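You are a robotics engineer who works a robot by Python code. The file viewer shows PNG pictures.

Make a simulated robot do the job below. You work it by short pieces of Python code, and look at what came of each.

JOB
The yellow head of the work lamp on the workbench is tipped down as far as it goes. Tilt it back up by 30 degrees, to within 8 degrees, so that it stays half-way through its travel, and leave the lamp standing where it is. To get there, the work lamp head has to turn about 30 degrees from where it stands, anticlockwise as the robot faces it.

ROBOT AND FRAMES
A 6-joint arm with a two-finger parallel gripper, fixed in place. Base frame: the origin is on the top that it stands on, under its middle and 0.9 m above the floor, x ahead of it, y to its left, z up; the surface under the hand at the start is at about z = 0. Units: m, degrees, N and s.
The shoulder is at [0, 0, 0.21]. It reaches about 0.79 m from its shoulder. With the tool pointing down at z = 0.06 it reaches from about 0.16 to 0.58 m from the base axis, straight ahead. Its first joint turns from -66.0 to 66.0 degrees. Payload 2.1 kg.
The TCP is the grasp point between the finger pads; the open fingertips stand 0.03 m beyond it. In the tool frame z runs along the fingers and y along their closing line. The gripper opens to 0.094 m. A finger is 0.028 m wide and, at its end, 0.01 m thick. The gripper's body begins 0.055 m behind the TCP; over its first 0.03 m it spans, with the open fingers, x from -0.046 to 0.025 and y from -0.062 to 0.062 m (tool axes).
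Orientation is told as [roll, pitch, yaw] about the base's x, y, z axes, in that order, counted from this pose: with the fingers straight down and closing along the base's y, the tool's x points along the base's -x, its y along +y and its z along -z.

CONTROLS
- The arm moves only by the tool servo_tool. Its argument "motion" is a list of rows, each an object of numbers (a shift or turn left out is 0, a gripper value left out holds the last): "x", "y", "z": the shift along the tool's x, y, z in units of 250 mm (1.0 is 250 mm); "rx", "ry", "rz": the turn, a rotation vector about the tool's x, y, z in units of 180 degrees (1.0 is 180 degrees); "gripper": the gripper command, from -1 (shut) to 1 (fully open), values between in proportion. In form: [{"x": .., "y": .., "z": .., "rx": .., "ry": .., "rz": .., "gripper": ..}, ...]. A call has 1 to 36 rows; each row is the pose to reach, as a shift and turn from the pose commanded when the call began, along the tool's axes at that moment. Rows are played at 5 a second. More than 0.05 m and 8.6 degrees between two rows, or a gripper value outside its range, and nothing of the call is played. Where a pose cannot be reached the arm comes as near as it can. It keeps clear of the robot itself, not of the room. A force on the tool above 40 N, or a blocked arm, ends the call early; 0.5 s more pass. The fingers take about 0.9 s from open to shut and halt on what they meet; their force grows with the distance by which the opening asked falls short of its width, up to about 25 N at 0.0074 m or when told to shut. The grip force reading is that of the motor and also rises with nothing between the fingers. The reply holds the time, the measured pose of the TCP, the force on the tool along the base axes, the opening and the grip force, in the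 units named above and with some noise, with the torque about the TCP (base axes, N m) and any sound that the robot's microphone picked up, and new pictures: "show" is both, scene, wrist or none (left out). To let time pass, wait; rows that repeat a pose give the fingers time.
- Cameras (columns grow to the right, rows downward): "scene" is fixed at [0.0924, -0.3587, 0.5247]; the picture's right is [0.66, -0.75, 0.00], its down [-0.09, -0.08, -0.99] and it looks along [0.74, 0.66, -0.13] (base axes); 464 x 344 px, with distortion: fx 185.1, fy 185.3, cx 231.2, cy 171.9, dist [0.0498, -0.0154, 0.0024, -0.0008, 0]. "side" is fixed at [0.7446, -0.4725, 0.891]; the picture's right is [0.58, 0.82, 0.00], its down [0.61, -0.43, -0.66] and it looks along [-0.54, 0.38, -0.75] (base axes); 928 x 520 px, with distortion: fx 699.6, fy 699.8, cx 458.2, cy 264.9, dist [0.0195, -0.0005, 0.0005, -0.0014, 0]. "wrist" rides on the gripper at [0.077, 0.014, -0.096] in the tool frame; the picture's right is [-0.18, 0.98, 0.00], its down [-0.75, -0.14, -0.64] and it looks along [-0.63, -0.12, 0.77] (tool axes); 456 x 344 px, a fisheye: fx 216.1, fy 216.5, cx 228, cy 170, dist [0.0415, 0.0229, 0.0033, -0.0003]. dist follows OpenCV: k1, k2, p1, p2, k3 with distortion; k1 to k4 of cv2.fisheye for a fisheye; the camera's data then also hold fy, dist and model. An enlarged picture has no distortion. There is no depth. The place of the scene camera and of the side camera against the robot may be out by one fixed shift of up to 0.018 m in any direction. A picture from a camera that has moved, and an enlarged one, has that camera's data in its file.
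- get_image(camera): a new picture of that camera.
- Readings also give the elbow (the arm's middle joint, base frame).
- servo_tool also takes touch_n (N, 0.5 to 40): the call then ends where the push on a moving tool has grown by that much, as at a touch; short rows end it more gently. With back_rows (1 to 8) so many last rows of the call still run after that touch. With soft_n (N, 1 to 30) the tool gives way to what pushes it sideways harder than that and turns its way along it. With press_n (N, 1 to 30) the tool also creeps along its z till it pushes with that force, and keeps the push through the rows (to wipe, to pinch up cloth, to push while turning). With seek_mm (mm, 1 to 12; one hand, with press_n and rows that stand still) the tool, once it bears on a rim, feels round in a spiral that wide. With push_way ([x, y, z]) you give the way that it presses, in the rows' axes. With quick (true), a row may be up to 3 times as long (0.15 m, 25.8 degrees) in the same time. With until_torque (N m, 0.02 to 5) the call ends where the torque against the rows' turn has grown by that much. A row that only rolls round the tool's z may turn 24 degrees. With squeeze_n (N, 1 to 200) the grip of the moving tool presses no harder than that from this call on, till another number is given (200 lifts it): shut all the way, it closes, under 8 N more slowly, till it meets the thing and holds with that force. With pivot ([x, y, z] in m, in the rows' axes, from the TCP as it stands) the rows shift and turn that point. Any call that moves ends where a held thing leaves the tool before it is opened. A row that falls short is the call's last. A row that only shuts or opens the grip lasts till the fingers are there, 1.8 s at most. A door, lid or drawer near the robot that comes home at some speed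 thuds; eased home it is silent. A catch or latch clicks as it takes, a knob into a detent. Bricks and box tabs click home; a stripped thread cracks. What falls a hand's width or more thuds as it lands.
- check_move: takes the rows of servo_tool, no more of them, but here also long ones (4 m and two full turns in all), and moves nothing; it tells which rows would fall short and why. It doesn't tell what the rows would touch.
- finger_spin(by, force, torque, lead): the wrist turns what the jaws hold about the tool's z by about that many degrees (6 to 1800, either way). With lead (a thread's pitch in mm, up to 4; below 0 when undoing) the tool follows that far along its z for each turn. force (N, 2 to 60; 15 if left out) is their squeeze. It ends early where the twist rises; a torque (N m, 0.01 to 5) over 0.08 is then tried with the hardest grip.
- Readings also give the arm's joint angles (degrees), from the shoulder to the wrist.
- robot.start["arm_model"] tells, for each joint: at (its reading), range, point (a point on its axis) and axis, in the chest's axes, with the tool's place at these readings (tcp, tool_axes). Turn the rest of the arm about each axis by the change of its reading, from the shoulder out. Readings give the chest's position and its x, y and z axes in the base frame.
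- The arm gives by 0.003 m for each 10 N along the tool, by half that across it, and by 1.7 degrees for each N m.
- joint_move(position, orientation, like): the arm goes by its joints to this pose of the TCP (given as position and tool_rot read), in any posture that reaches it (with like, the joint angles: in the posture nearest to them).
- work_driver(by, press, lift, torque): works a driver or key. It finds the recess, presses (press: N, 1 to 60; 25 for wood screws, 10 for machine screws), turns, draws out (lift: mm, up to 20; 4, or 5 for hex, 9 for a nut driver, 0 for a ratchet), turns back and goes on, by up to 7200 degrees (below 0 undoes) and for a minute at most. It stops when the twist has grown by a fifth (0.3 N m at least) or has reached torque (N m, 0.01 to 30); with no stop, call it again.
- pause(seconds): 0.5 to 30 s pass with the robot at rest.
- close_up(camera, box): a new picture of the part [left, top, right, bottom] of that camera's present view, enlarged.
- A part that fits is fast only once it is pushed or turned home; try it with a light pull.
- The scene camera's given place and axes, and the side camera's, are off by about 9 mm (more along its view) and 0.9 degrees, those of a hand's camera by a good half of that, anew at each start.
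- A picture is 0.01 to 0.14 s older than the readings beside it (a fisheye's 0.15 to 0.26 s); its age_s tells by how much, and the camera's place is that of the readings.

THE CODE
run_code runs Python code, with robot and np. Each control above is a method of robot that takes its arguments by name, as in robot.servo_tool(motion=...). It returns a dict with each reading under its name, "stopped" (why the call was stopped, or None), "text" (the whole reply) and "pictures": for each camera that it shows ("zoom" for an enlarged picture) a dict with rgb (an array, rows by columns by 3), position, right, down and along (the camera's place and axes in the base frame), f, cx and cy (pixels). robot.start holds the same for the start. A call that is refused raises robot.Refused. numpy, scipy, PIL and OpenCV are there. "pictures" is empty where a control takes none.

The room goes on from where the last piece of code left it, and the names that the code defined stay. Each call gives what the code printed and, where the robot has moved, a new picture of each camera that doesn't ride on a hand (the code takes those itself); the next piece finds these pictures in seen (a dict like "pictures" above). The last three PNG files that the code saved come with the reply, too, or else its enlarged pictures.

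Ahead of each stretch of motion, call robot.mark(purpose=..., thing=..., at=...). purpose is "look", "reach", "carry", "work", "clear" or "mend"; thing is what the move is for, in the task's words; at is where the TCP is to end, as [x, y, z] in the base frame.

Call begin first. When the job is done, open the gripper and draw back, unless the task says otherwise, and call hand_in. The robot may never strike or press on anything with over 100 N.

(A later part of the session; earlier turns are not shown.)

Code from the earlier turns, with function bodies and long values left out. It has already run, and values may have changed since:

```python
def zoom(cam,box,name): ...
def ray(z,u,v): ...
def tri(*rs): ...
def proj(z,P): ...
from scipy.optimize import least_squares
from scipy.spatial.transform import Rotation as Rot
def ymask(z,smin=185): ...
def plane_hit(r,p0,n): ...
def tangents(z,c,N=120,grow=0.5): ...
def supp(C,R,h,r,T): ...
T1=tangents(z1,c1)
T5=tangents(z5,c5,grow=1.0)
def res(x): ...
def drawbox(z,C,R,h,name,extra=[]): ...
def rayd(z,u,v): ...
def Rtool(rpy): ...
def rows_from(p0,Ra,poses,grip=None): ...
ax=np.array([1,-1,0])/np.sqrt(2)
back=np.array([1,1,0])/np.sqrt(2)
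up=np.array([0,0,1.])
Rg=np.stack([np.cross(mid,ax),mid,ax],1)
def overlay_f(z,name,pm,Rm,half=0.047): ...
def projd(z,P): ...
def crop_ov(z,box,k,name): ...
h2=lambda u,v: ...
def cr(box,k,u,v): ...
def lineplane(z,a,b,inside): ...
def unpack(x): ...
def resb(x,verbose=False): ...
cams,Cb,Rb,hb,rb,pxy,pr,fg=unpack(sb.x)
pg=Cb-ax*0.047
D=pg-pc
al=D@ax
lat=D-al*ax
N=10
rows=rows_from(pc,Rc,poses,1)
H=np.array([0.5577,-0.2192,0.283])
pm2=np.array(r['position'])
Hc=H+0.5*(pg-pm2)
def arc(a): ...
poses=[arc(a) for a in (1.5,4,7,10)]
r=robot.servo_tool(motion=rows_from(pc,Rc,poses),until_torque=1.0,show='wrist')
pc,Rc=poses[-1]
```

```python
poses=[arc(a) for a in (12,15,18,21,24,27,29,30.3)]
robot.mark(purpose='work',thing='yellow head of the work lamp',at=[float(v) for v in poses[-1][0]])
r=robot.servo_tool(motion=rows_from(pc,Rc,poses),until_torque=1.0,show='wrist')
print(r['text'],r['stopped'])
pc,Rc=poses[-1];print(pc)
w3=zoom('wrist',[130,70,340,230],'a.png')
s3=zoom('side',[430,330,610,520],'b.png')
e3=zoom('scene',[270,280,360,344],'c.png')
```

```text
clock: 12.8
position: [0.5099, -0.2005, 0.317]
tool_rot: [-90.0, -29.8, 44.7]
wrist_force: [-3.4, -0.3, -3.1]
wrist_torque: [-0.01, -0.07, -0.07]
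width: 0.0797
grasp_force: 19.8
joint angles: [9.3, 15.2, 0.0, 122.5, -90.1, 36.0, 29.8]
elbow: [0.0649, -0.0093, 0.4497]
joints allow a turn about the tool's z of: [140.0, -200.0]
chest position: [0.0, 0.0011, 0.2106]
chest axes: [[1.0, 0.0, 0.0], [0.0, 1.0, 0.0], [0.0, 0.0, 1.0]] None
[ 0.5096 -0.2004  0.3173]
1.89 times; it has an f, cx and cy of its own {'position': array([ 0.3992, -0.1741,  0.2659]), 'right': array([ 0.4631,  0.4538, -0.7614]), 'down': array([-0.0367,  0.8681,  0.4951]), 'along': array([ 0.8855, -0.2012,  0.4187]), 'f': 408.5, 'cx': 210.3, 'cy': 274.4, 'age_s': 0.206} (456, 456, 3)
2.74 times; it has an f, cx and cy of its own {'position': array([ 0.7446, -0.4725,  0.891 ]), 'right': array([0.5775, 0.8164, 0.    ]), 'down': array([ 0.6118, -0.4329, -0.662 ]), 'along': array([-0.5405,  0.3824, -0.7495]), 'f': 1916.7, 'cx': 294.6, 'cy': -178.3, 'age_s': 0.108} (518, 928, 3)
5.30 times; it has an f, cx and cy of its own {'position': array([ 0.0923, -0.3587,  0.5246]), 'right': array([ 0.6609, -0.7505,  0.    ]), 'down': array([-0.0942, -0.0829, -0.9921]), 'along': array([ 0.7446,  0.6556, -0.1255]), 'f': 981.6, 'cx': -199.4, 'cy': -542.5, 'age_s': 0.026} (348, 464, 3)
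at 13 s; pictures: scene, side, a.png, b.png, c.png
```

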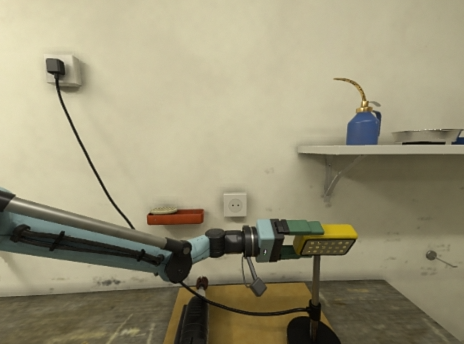

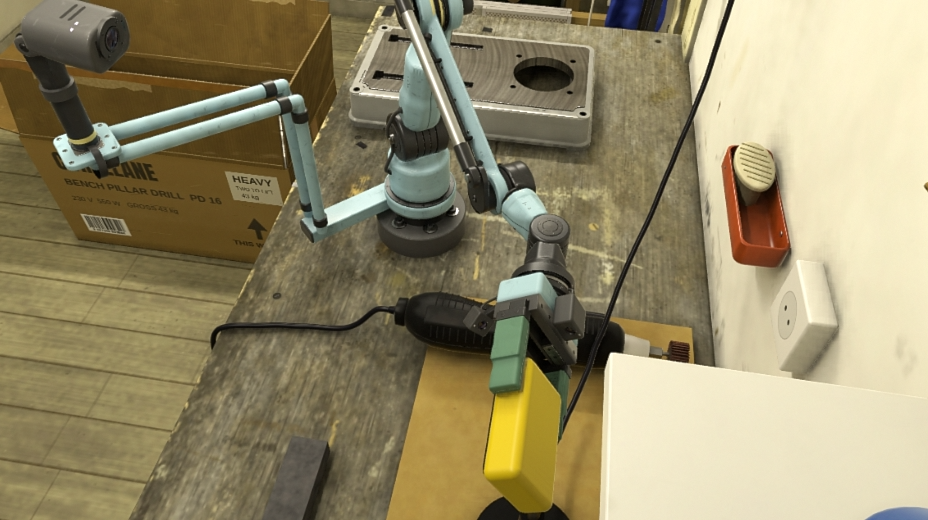

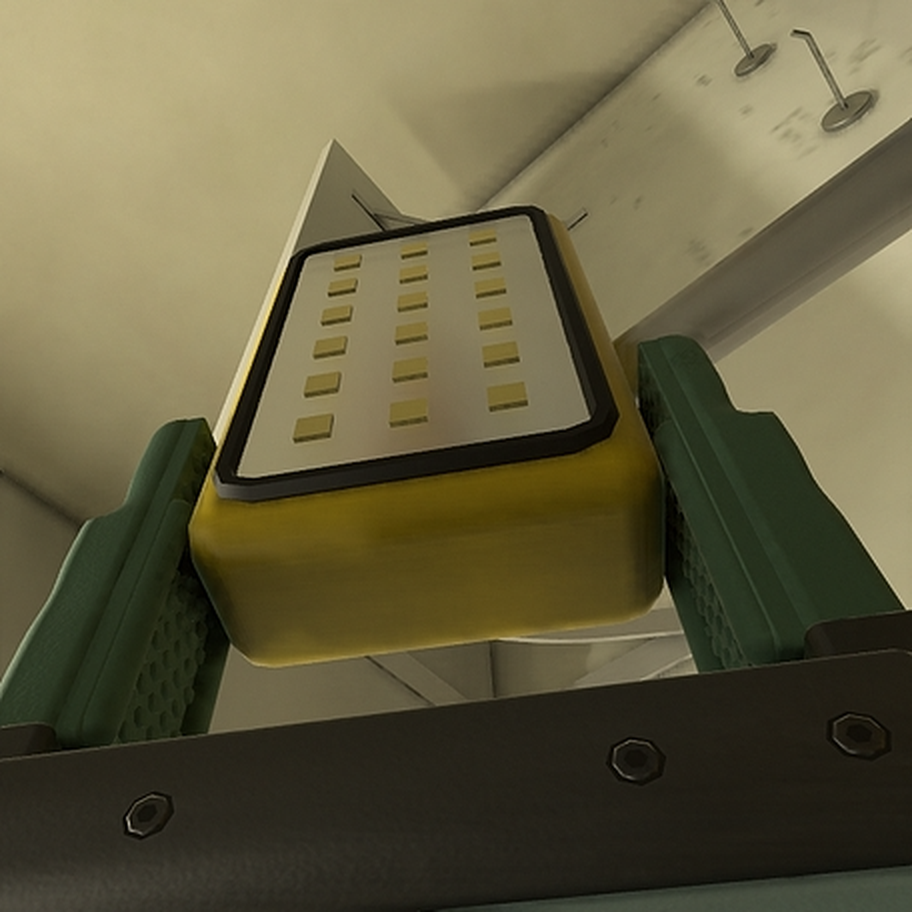

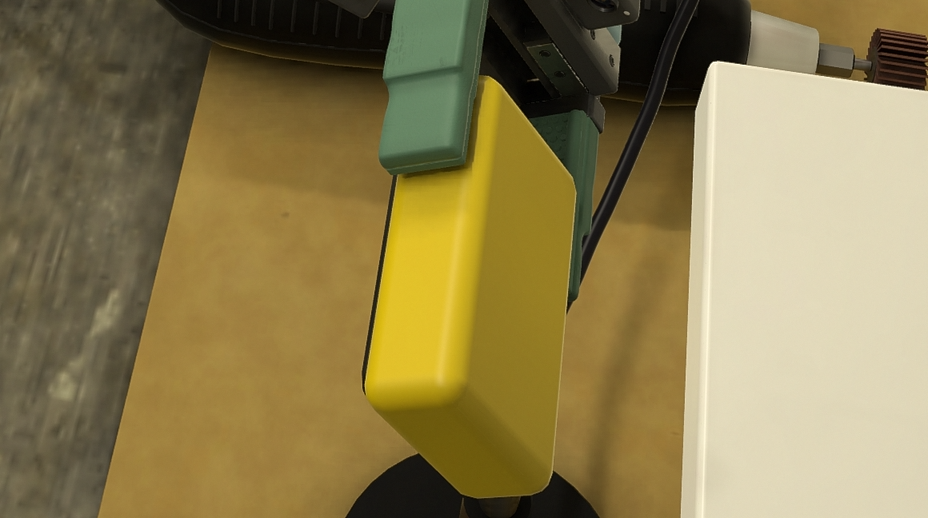

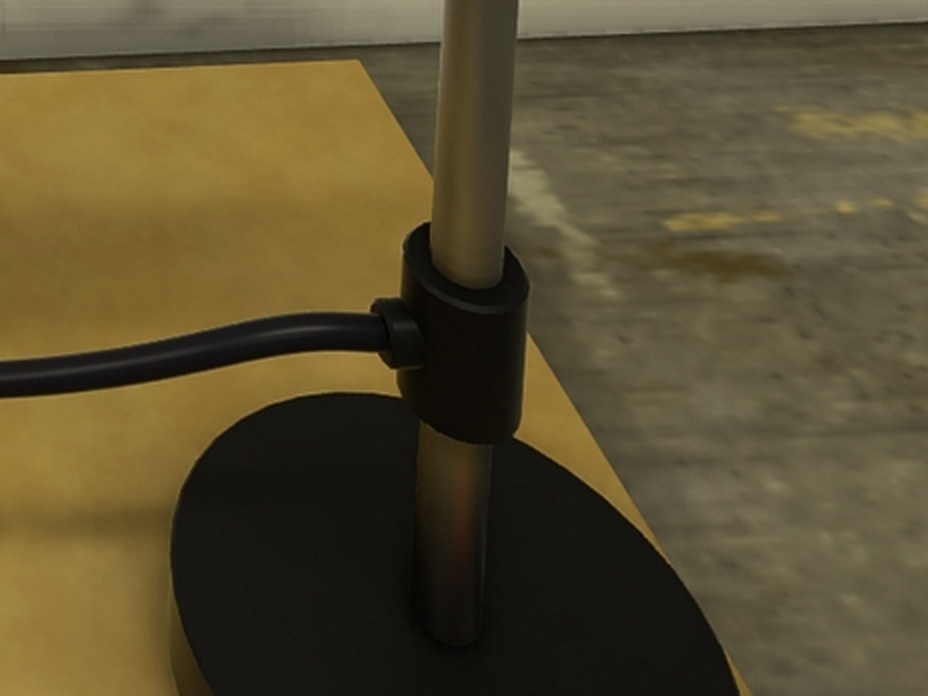

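```python
pe=pc-up*0.0015-back*0.0012
robot.mark(purpose='clear',thing='yellow head of the work lamp',at=[float(v) for v in pe])
rows=rows_from(pc,Rc,[(pe,Rc),(pe,Rc)],[-1,1])
r=robot.servo_tool(motion=rows,show='wrist')
print(r['text'],r['stopped'])
pc=pe
w3=zoom('wrist',[130,70,340,230],'a.png')
s3=zoom('side',[430,330,610,520],'b.png')
e3=zoom('scene',[270,280,360,344],'c.png')
```

```text
clock: 13.7
position: [0.5083, -0.2014, 0.3156]
tool_rot: [-90.2, -29.7, 45.2]
wrist_force: [0.3, 0.1, -0.5]
wrist_torque: [0.02, 0.01, -0.02]
width: 0.0941
grasp_force: 0.0
joint angles: [9.6, 15.1, 0.0, 123.1, -90.1, 35.2, 29.8]
elbow: [0.065, -0.0118, 0.4492]
joints allow a turn about the tool's z of: [140.0, -200.0]
chest position: [0.0, 0.0011, 0.2106]
chest axes: [[1.0, 0.0, 0.0], [0.0, 1.0, 0.0], [0.0, 0.0, 1.0]] None
1.89 times; it has an f, cx and cy of its own {'position': array([ 0.3975, -0.1758,  0.2638]), 'right': array([ 0.4554,  0.4577, -0.7636]), 'down': array([-0.0437,  0.8681,  0.4944]), 'along': array([ 0.8893, -0.1918,  0.4153]), 'f': 408.5, 'cx': 210.3, 'cy': 274.4, 'age_s': 0.221} (456, 456, 3)
2.74 times; it has an f, cx and cy of its own {'position': array([ 0.7446, -0.4725,  0.891 ]), 'right': array([0.5775, 0.8164, 0.    ]), 'down': array([ 0.6118, -0.4329, -0.662 ]), 'along': array([-0.5405,  0.3824, -0.7495]), 'f': 1916.7, 'cx': 294.6, 'cy': -178.3, 'age_s': 0.057} (518, 928, 3)
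5.30 times; it has an f, cx and cy of its own {'position': array([ 0.0923, -0.3587,  0.5247]), 'right': array([ 0.6609, -0.7505,  0.    ]), 'down': array([-0.0942, -0.083 , -0.9921]), 'along': array([ 0.7446,  0.6556, -0.1255]), 'f': 981.6, 'cx': -199.4, 'cy': -542.5, 'age_s': 0.041} (348, 464, 3)
at 14 s; pictures: scene, side, a.png, b.png, c.png
```

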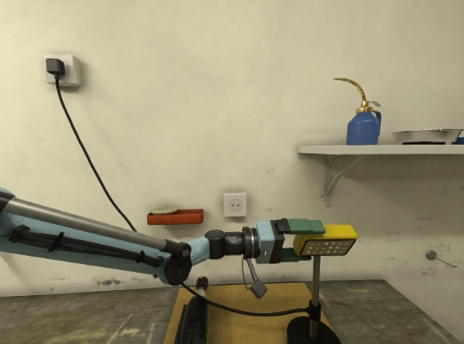

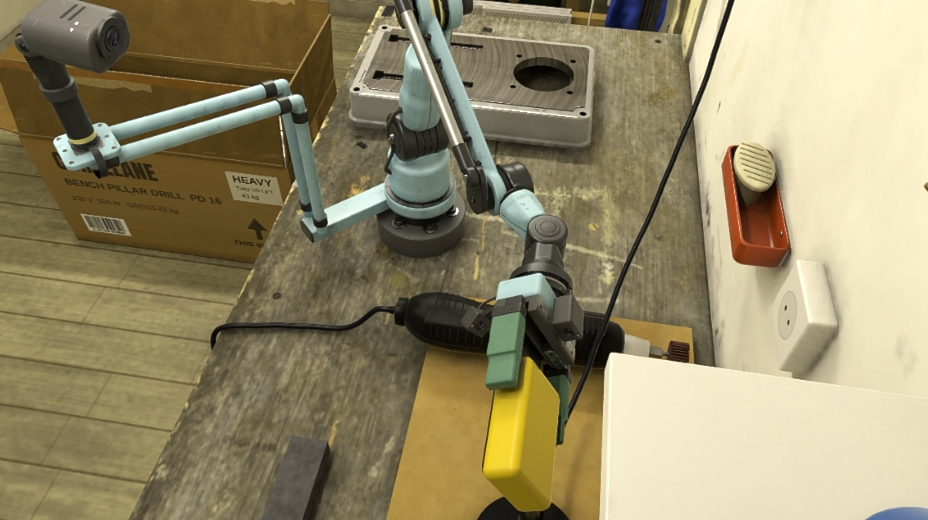

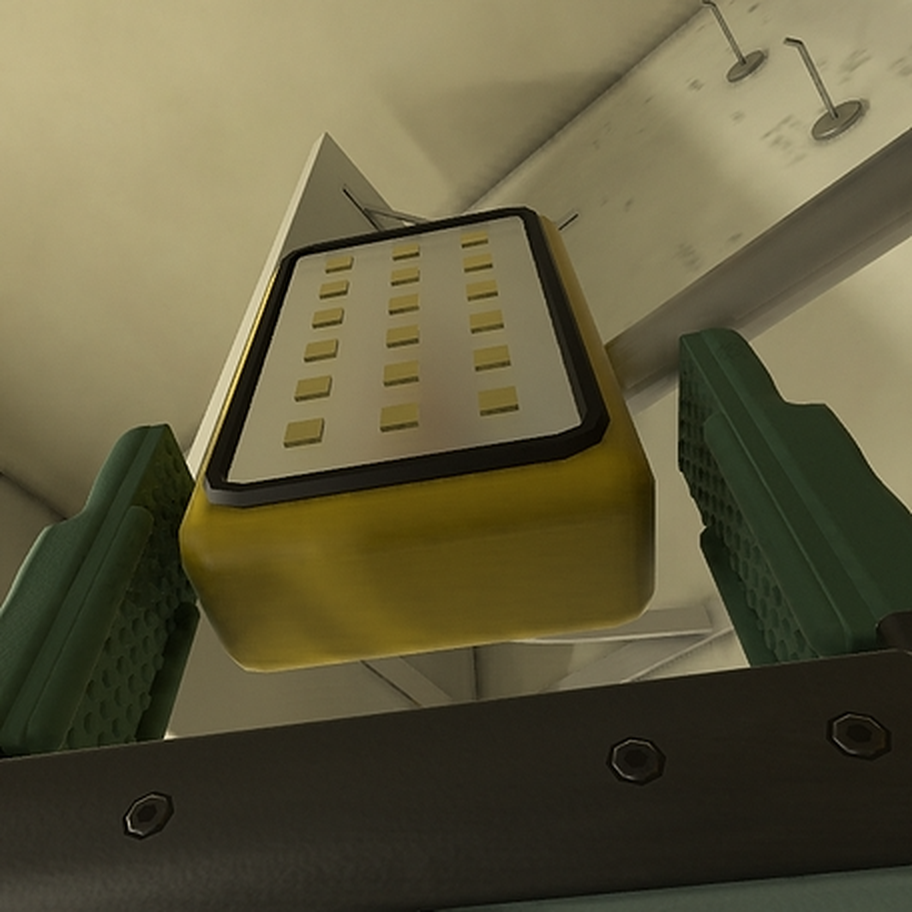

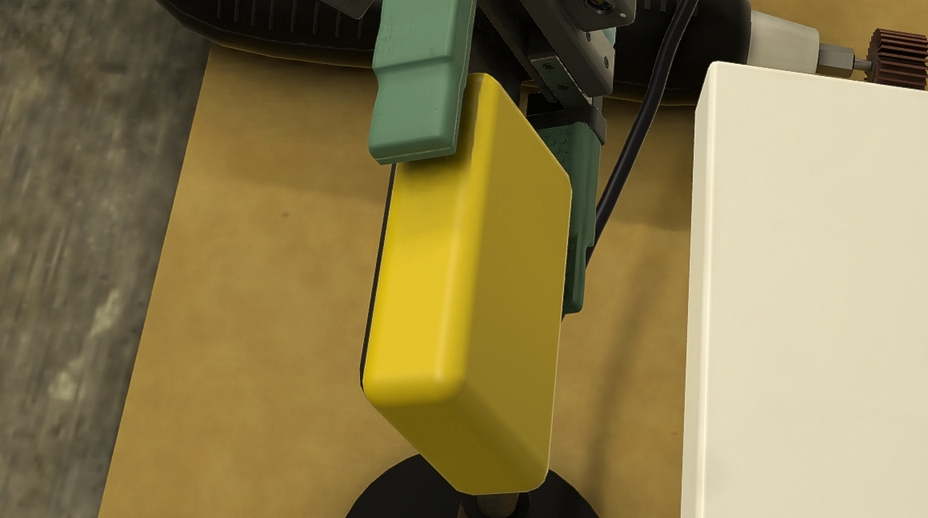

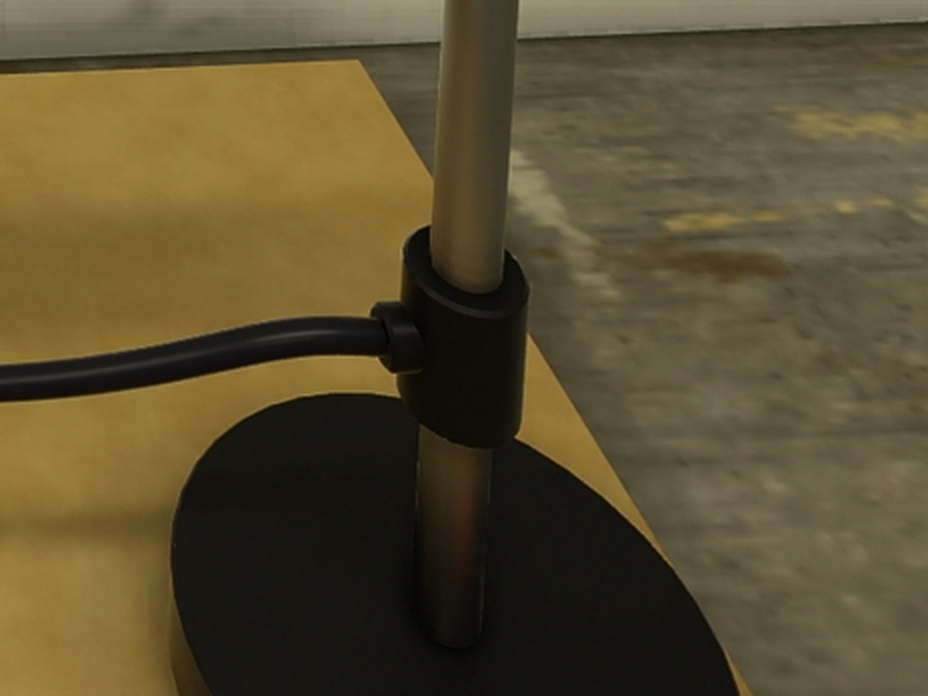

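```python
N=7;poses=[]
for i in range(1,N+1):
    t=i/N; s=0.4*t+0.6*(3*t*t-2*t**3); poses.append((pc-ax*0.13*s,Rc))
rows=rows_from(pc,Rc,poses,1)
ck=robot.check_move(motion=rows)['text'];print(ck)
assert 'every row' in ck
robot.mark(purpose='clear',thing='yellow head of the work lamp',at=[float(v) for v in poses[-1][0]])
r=robot.servo_tool(motion=rows)
print(r['text'],r['stopped']); pc=poses[-1][0]
f1=zoom('scene',[285,212,365,272],'a.png'); f5=zoom('side',[430,350,600,520],'b.png')
_,d1=ymask(f1,150);_,d5=ymask(f5,195)
U1=tangents(f1,d1);U5=tangents(f5,d5,grow=1.0)
def fitpose(Ts,xi):
    def rs(x):
        R=Rot.from_euler('ZYX',x[3:6],degrees=True).as_matrix()
        return np.concatenate([supp(x[:3],R,hb,rb,(T[0]+cams[ci][0],T[1]@cams[ci][1].T)) for ci,T in Ts])*1000
    s=least_squares(rs,xi,x_scale=[.01]*3+[10]*3,loss='soft_l1',f_scale=0.3); return s.x,np.sqrt((s.fun**2).mean())
xa,ea=fitpose([(0,T1),(1,T5)],[*Cb,-45,0,-40]); xb,eb=fitpose([(0,U1),(1,U5)],[*Cb,-45,0,-45])
print(xa,ea);print(xb,eb);print('turned',xa[5]-xb[5])
Rf=Rot.from_euler('ZYX',xb[3:6],degrees=True).as_matrix()
print('hinge now',xb[:3]+Rf@(Rb.T@(H-Cb)),'before',H)
```

```text
every row is in reach
clock: 15.6
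position: [0.4156, -0.1104, 0.3149]
tool_rot: [-90.2, -29.7, 45.2]
wrist_force: [0.0, 0.3, 0.6]
wrist_torque: [-0.02, 0.01, -0.01]
width: 0.0941
grasp_force: 0.1
joint angles: [-5.9, -5.9, 0.0, 125.1, -90.1, 50.7, 29.7]
elbow: [-0.0245, -0.0029, 0.46]
joints allow a turn about the tool's z of: [140.0, -200.0]
chest position: [0.0, 0.0011, 0.2106]
chest axes: [[1.0, 0.0, 0.0], [0.0, 1.0, 0.0], [0.0, 0.0, 1.0]] None
5.88 times; it has an f, cx and cy of its own {'position': array([ 0.0923, -0.3587,  0.5247]), 'right': array([ 0.6609, -0.7505,  0.    ]), 'down': array([-0.0942, -0.083 , -0.9921]), 'along': array([ 0.7446,  0.6556, -0.1255]), 'f': 1088.5, 'cx': -308.7, 'cy': -229.0, 'age_s': 0.038} (348, 464, 3)
3.06 times; it has an f, cx and cy of its own {'position': array([ 0.7446, -0.4725,  0.891 ]), 'right': array([0.5775, 0.8164, 0.    ]), 'down': array([ 0.6118, -0.4329, -0.662 ]), 'along': array([-0.5405,  0.3824, -0.7495]), 'f': 2142.6, 'cx': 290.1, 'cy': -260.4, 'age_s': 0.086} (518, 928, 3)
[  0.5331  -0.2433   0.3024 -44.9007  -0.1603 -29.8411] 0.12956693358962434
[  0.5408  -0.2341   0.3179 -44.7695  -0.3253 -60.2455] 4.171257920899979
turned 30.40441979149928
hinge now [ 0.5552 -0.2204  0.2839] before [ 0.5577 -0.2192  0.283 ]
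at 16 s; pictures: scene, side, a.png, b.png
```

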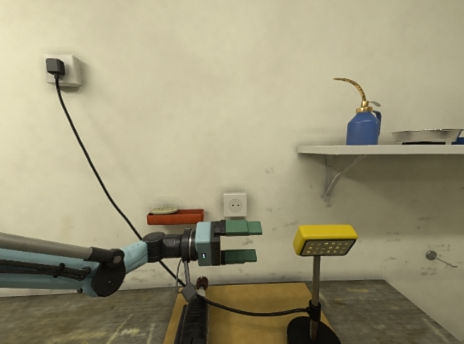

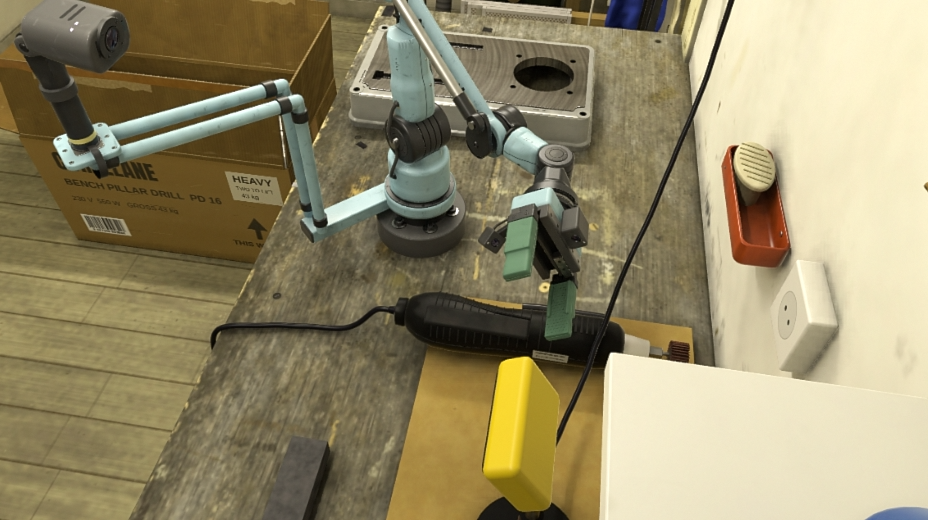

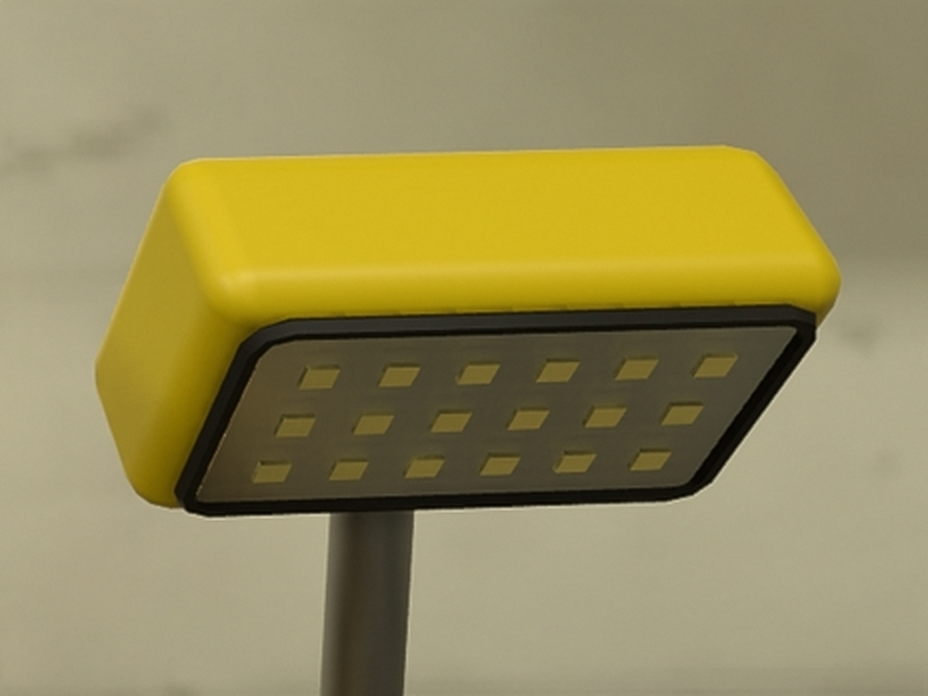

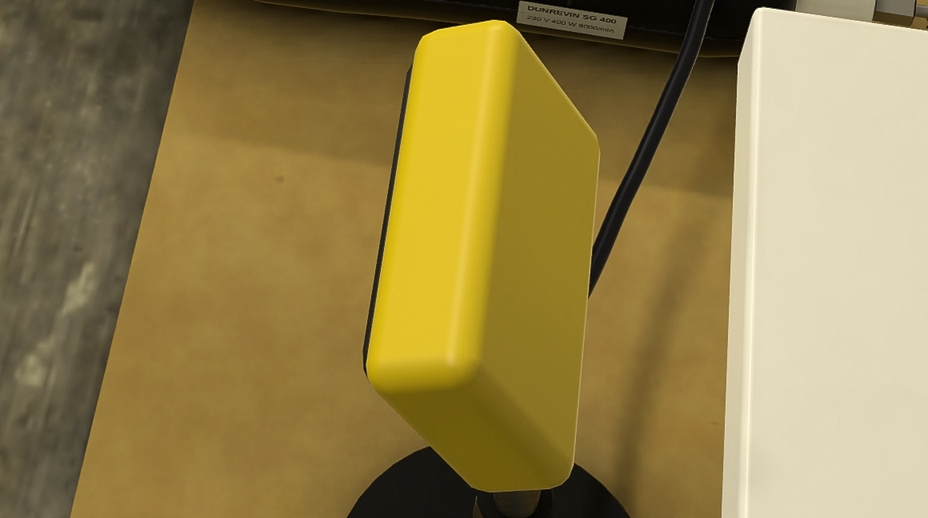

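Request:
hand_in()

```text
Handed in.
```

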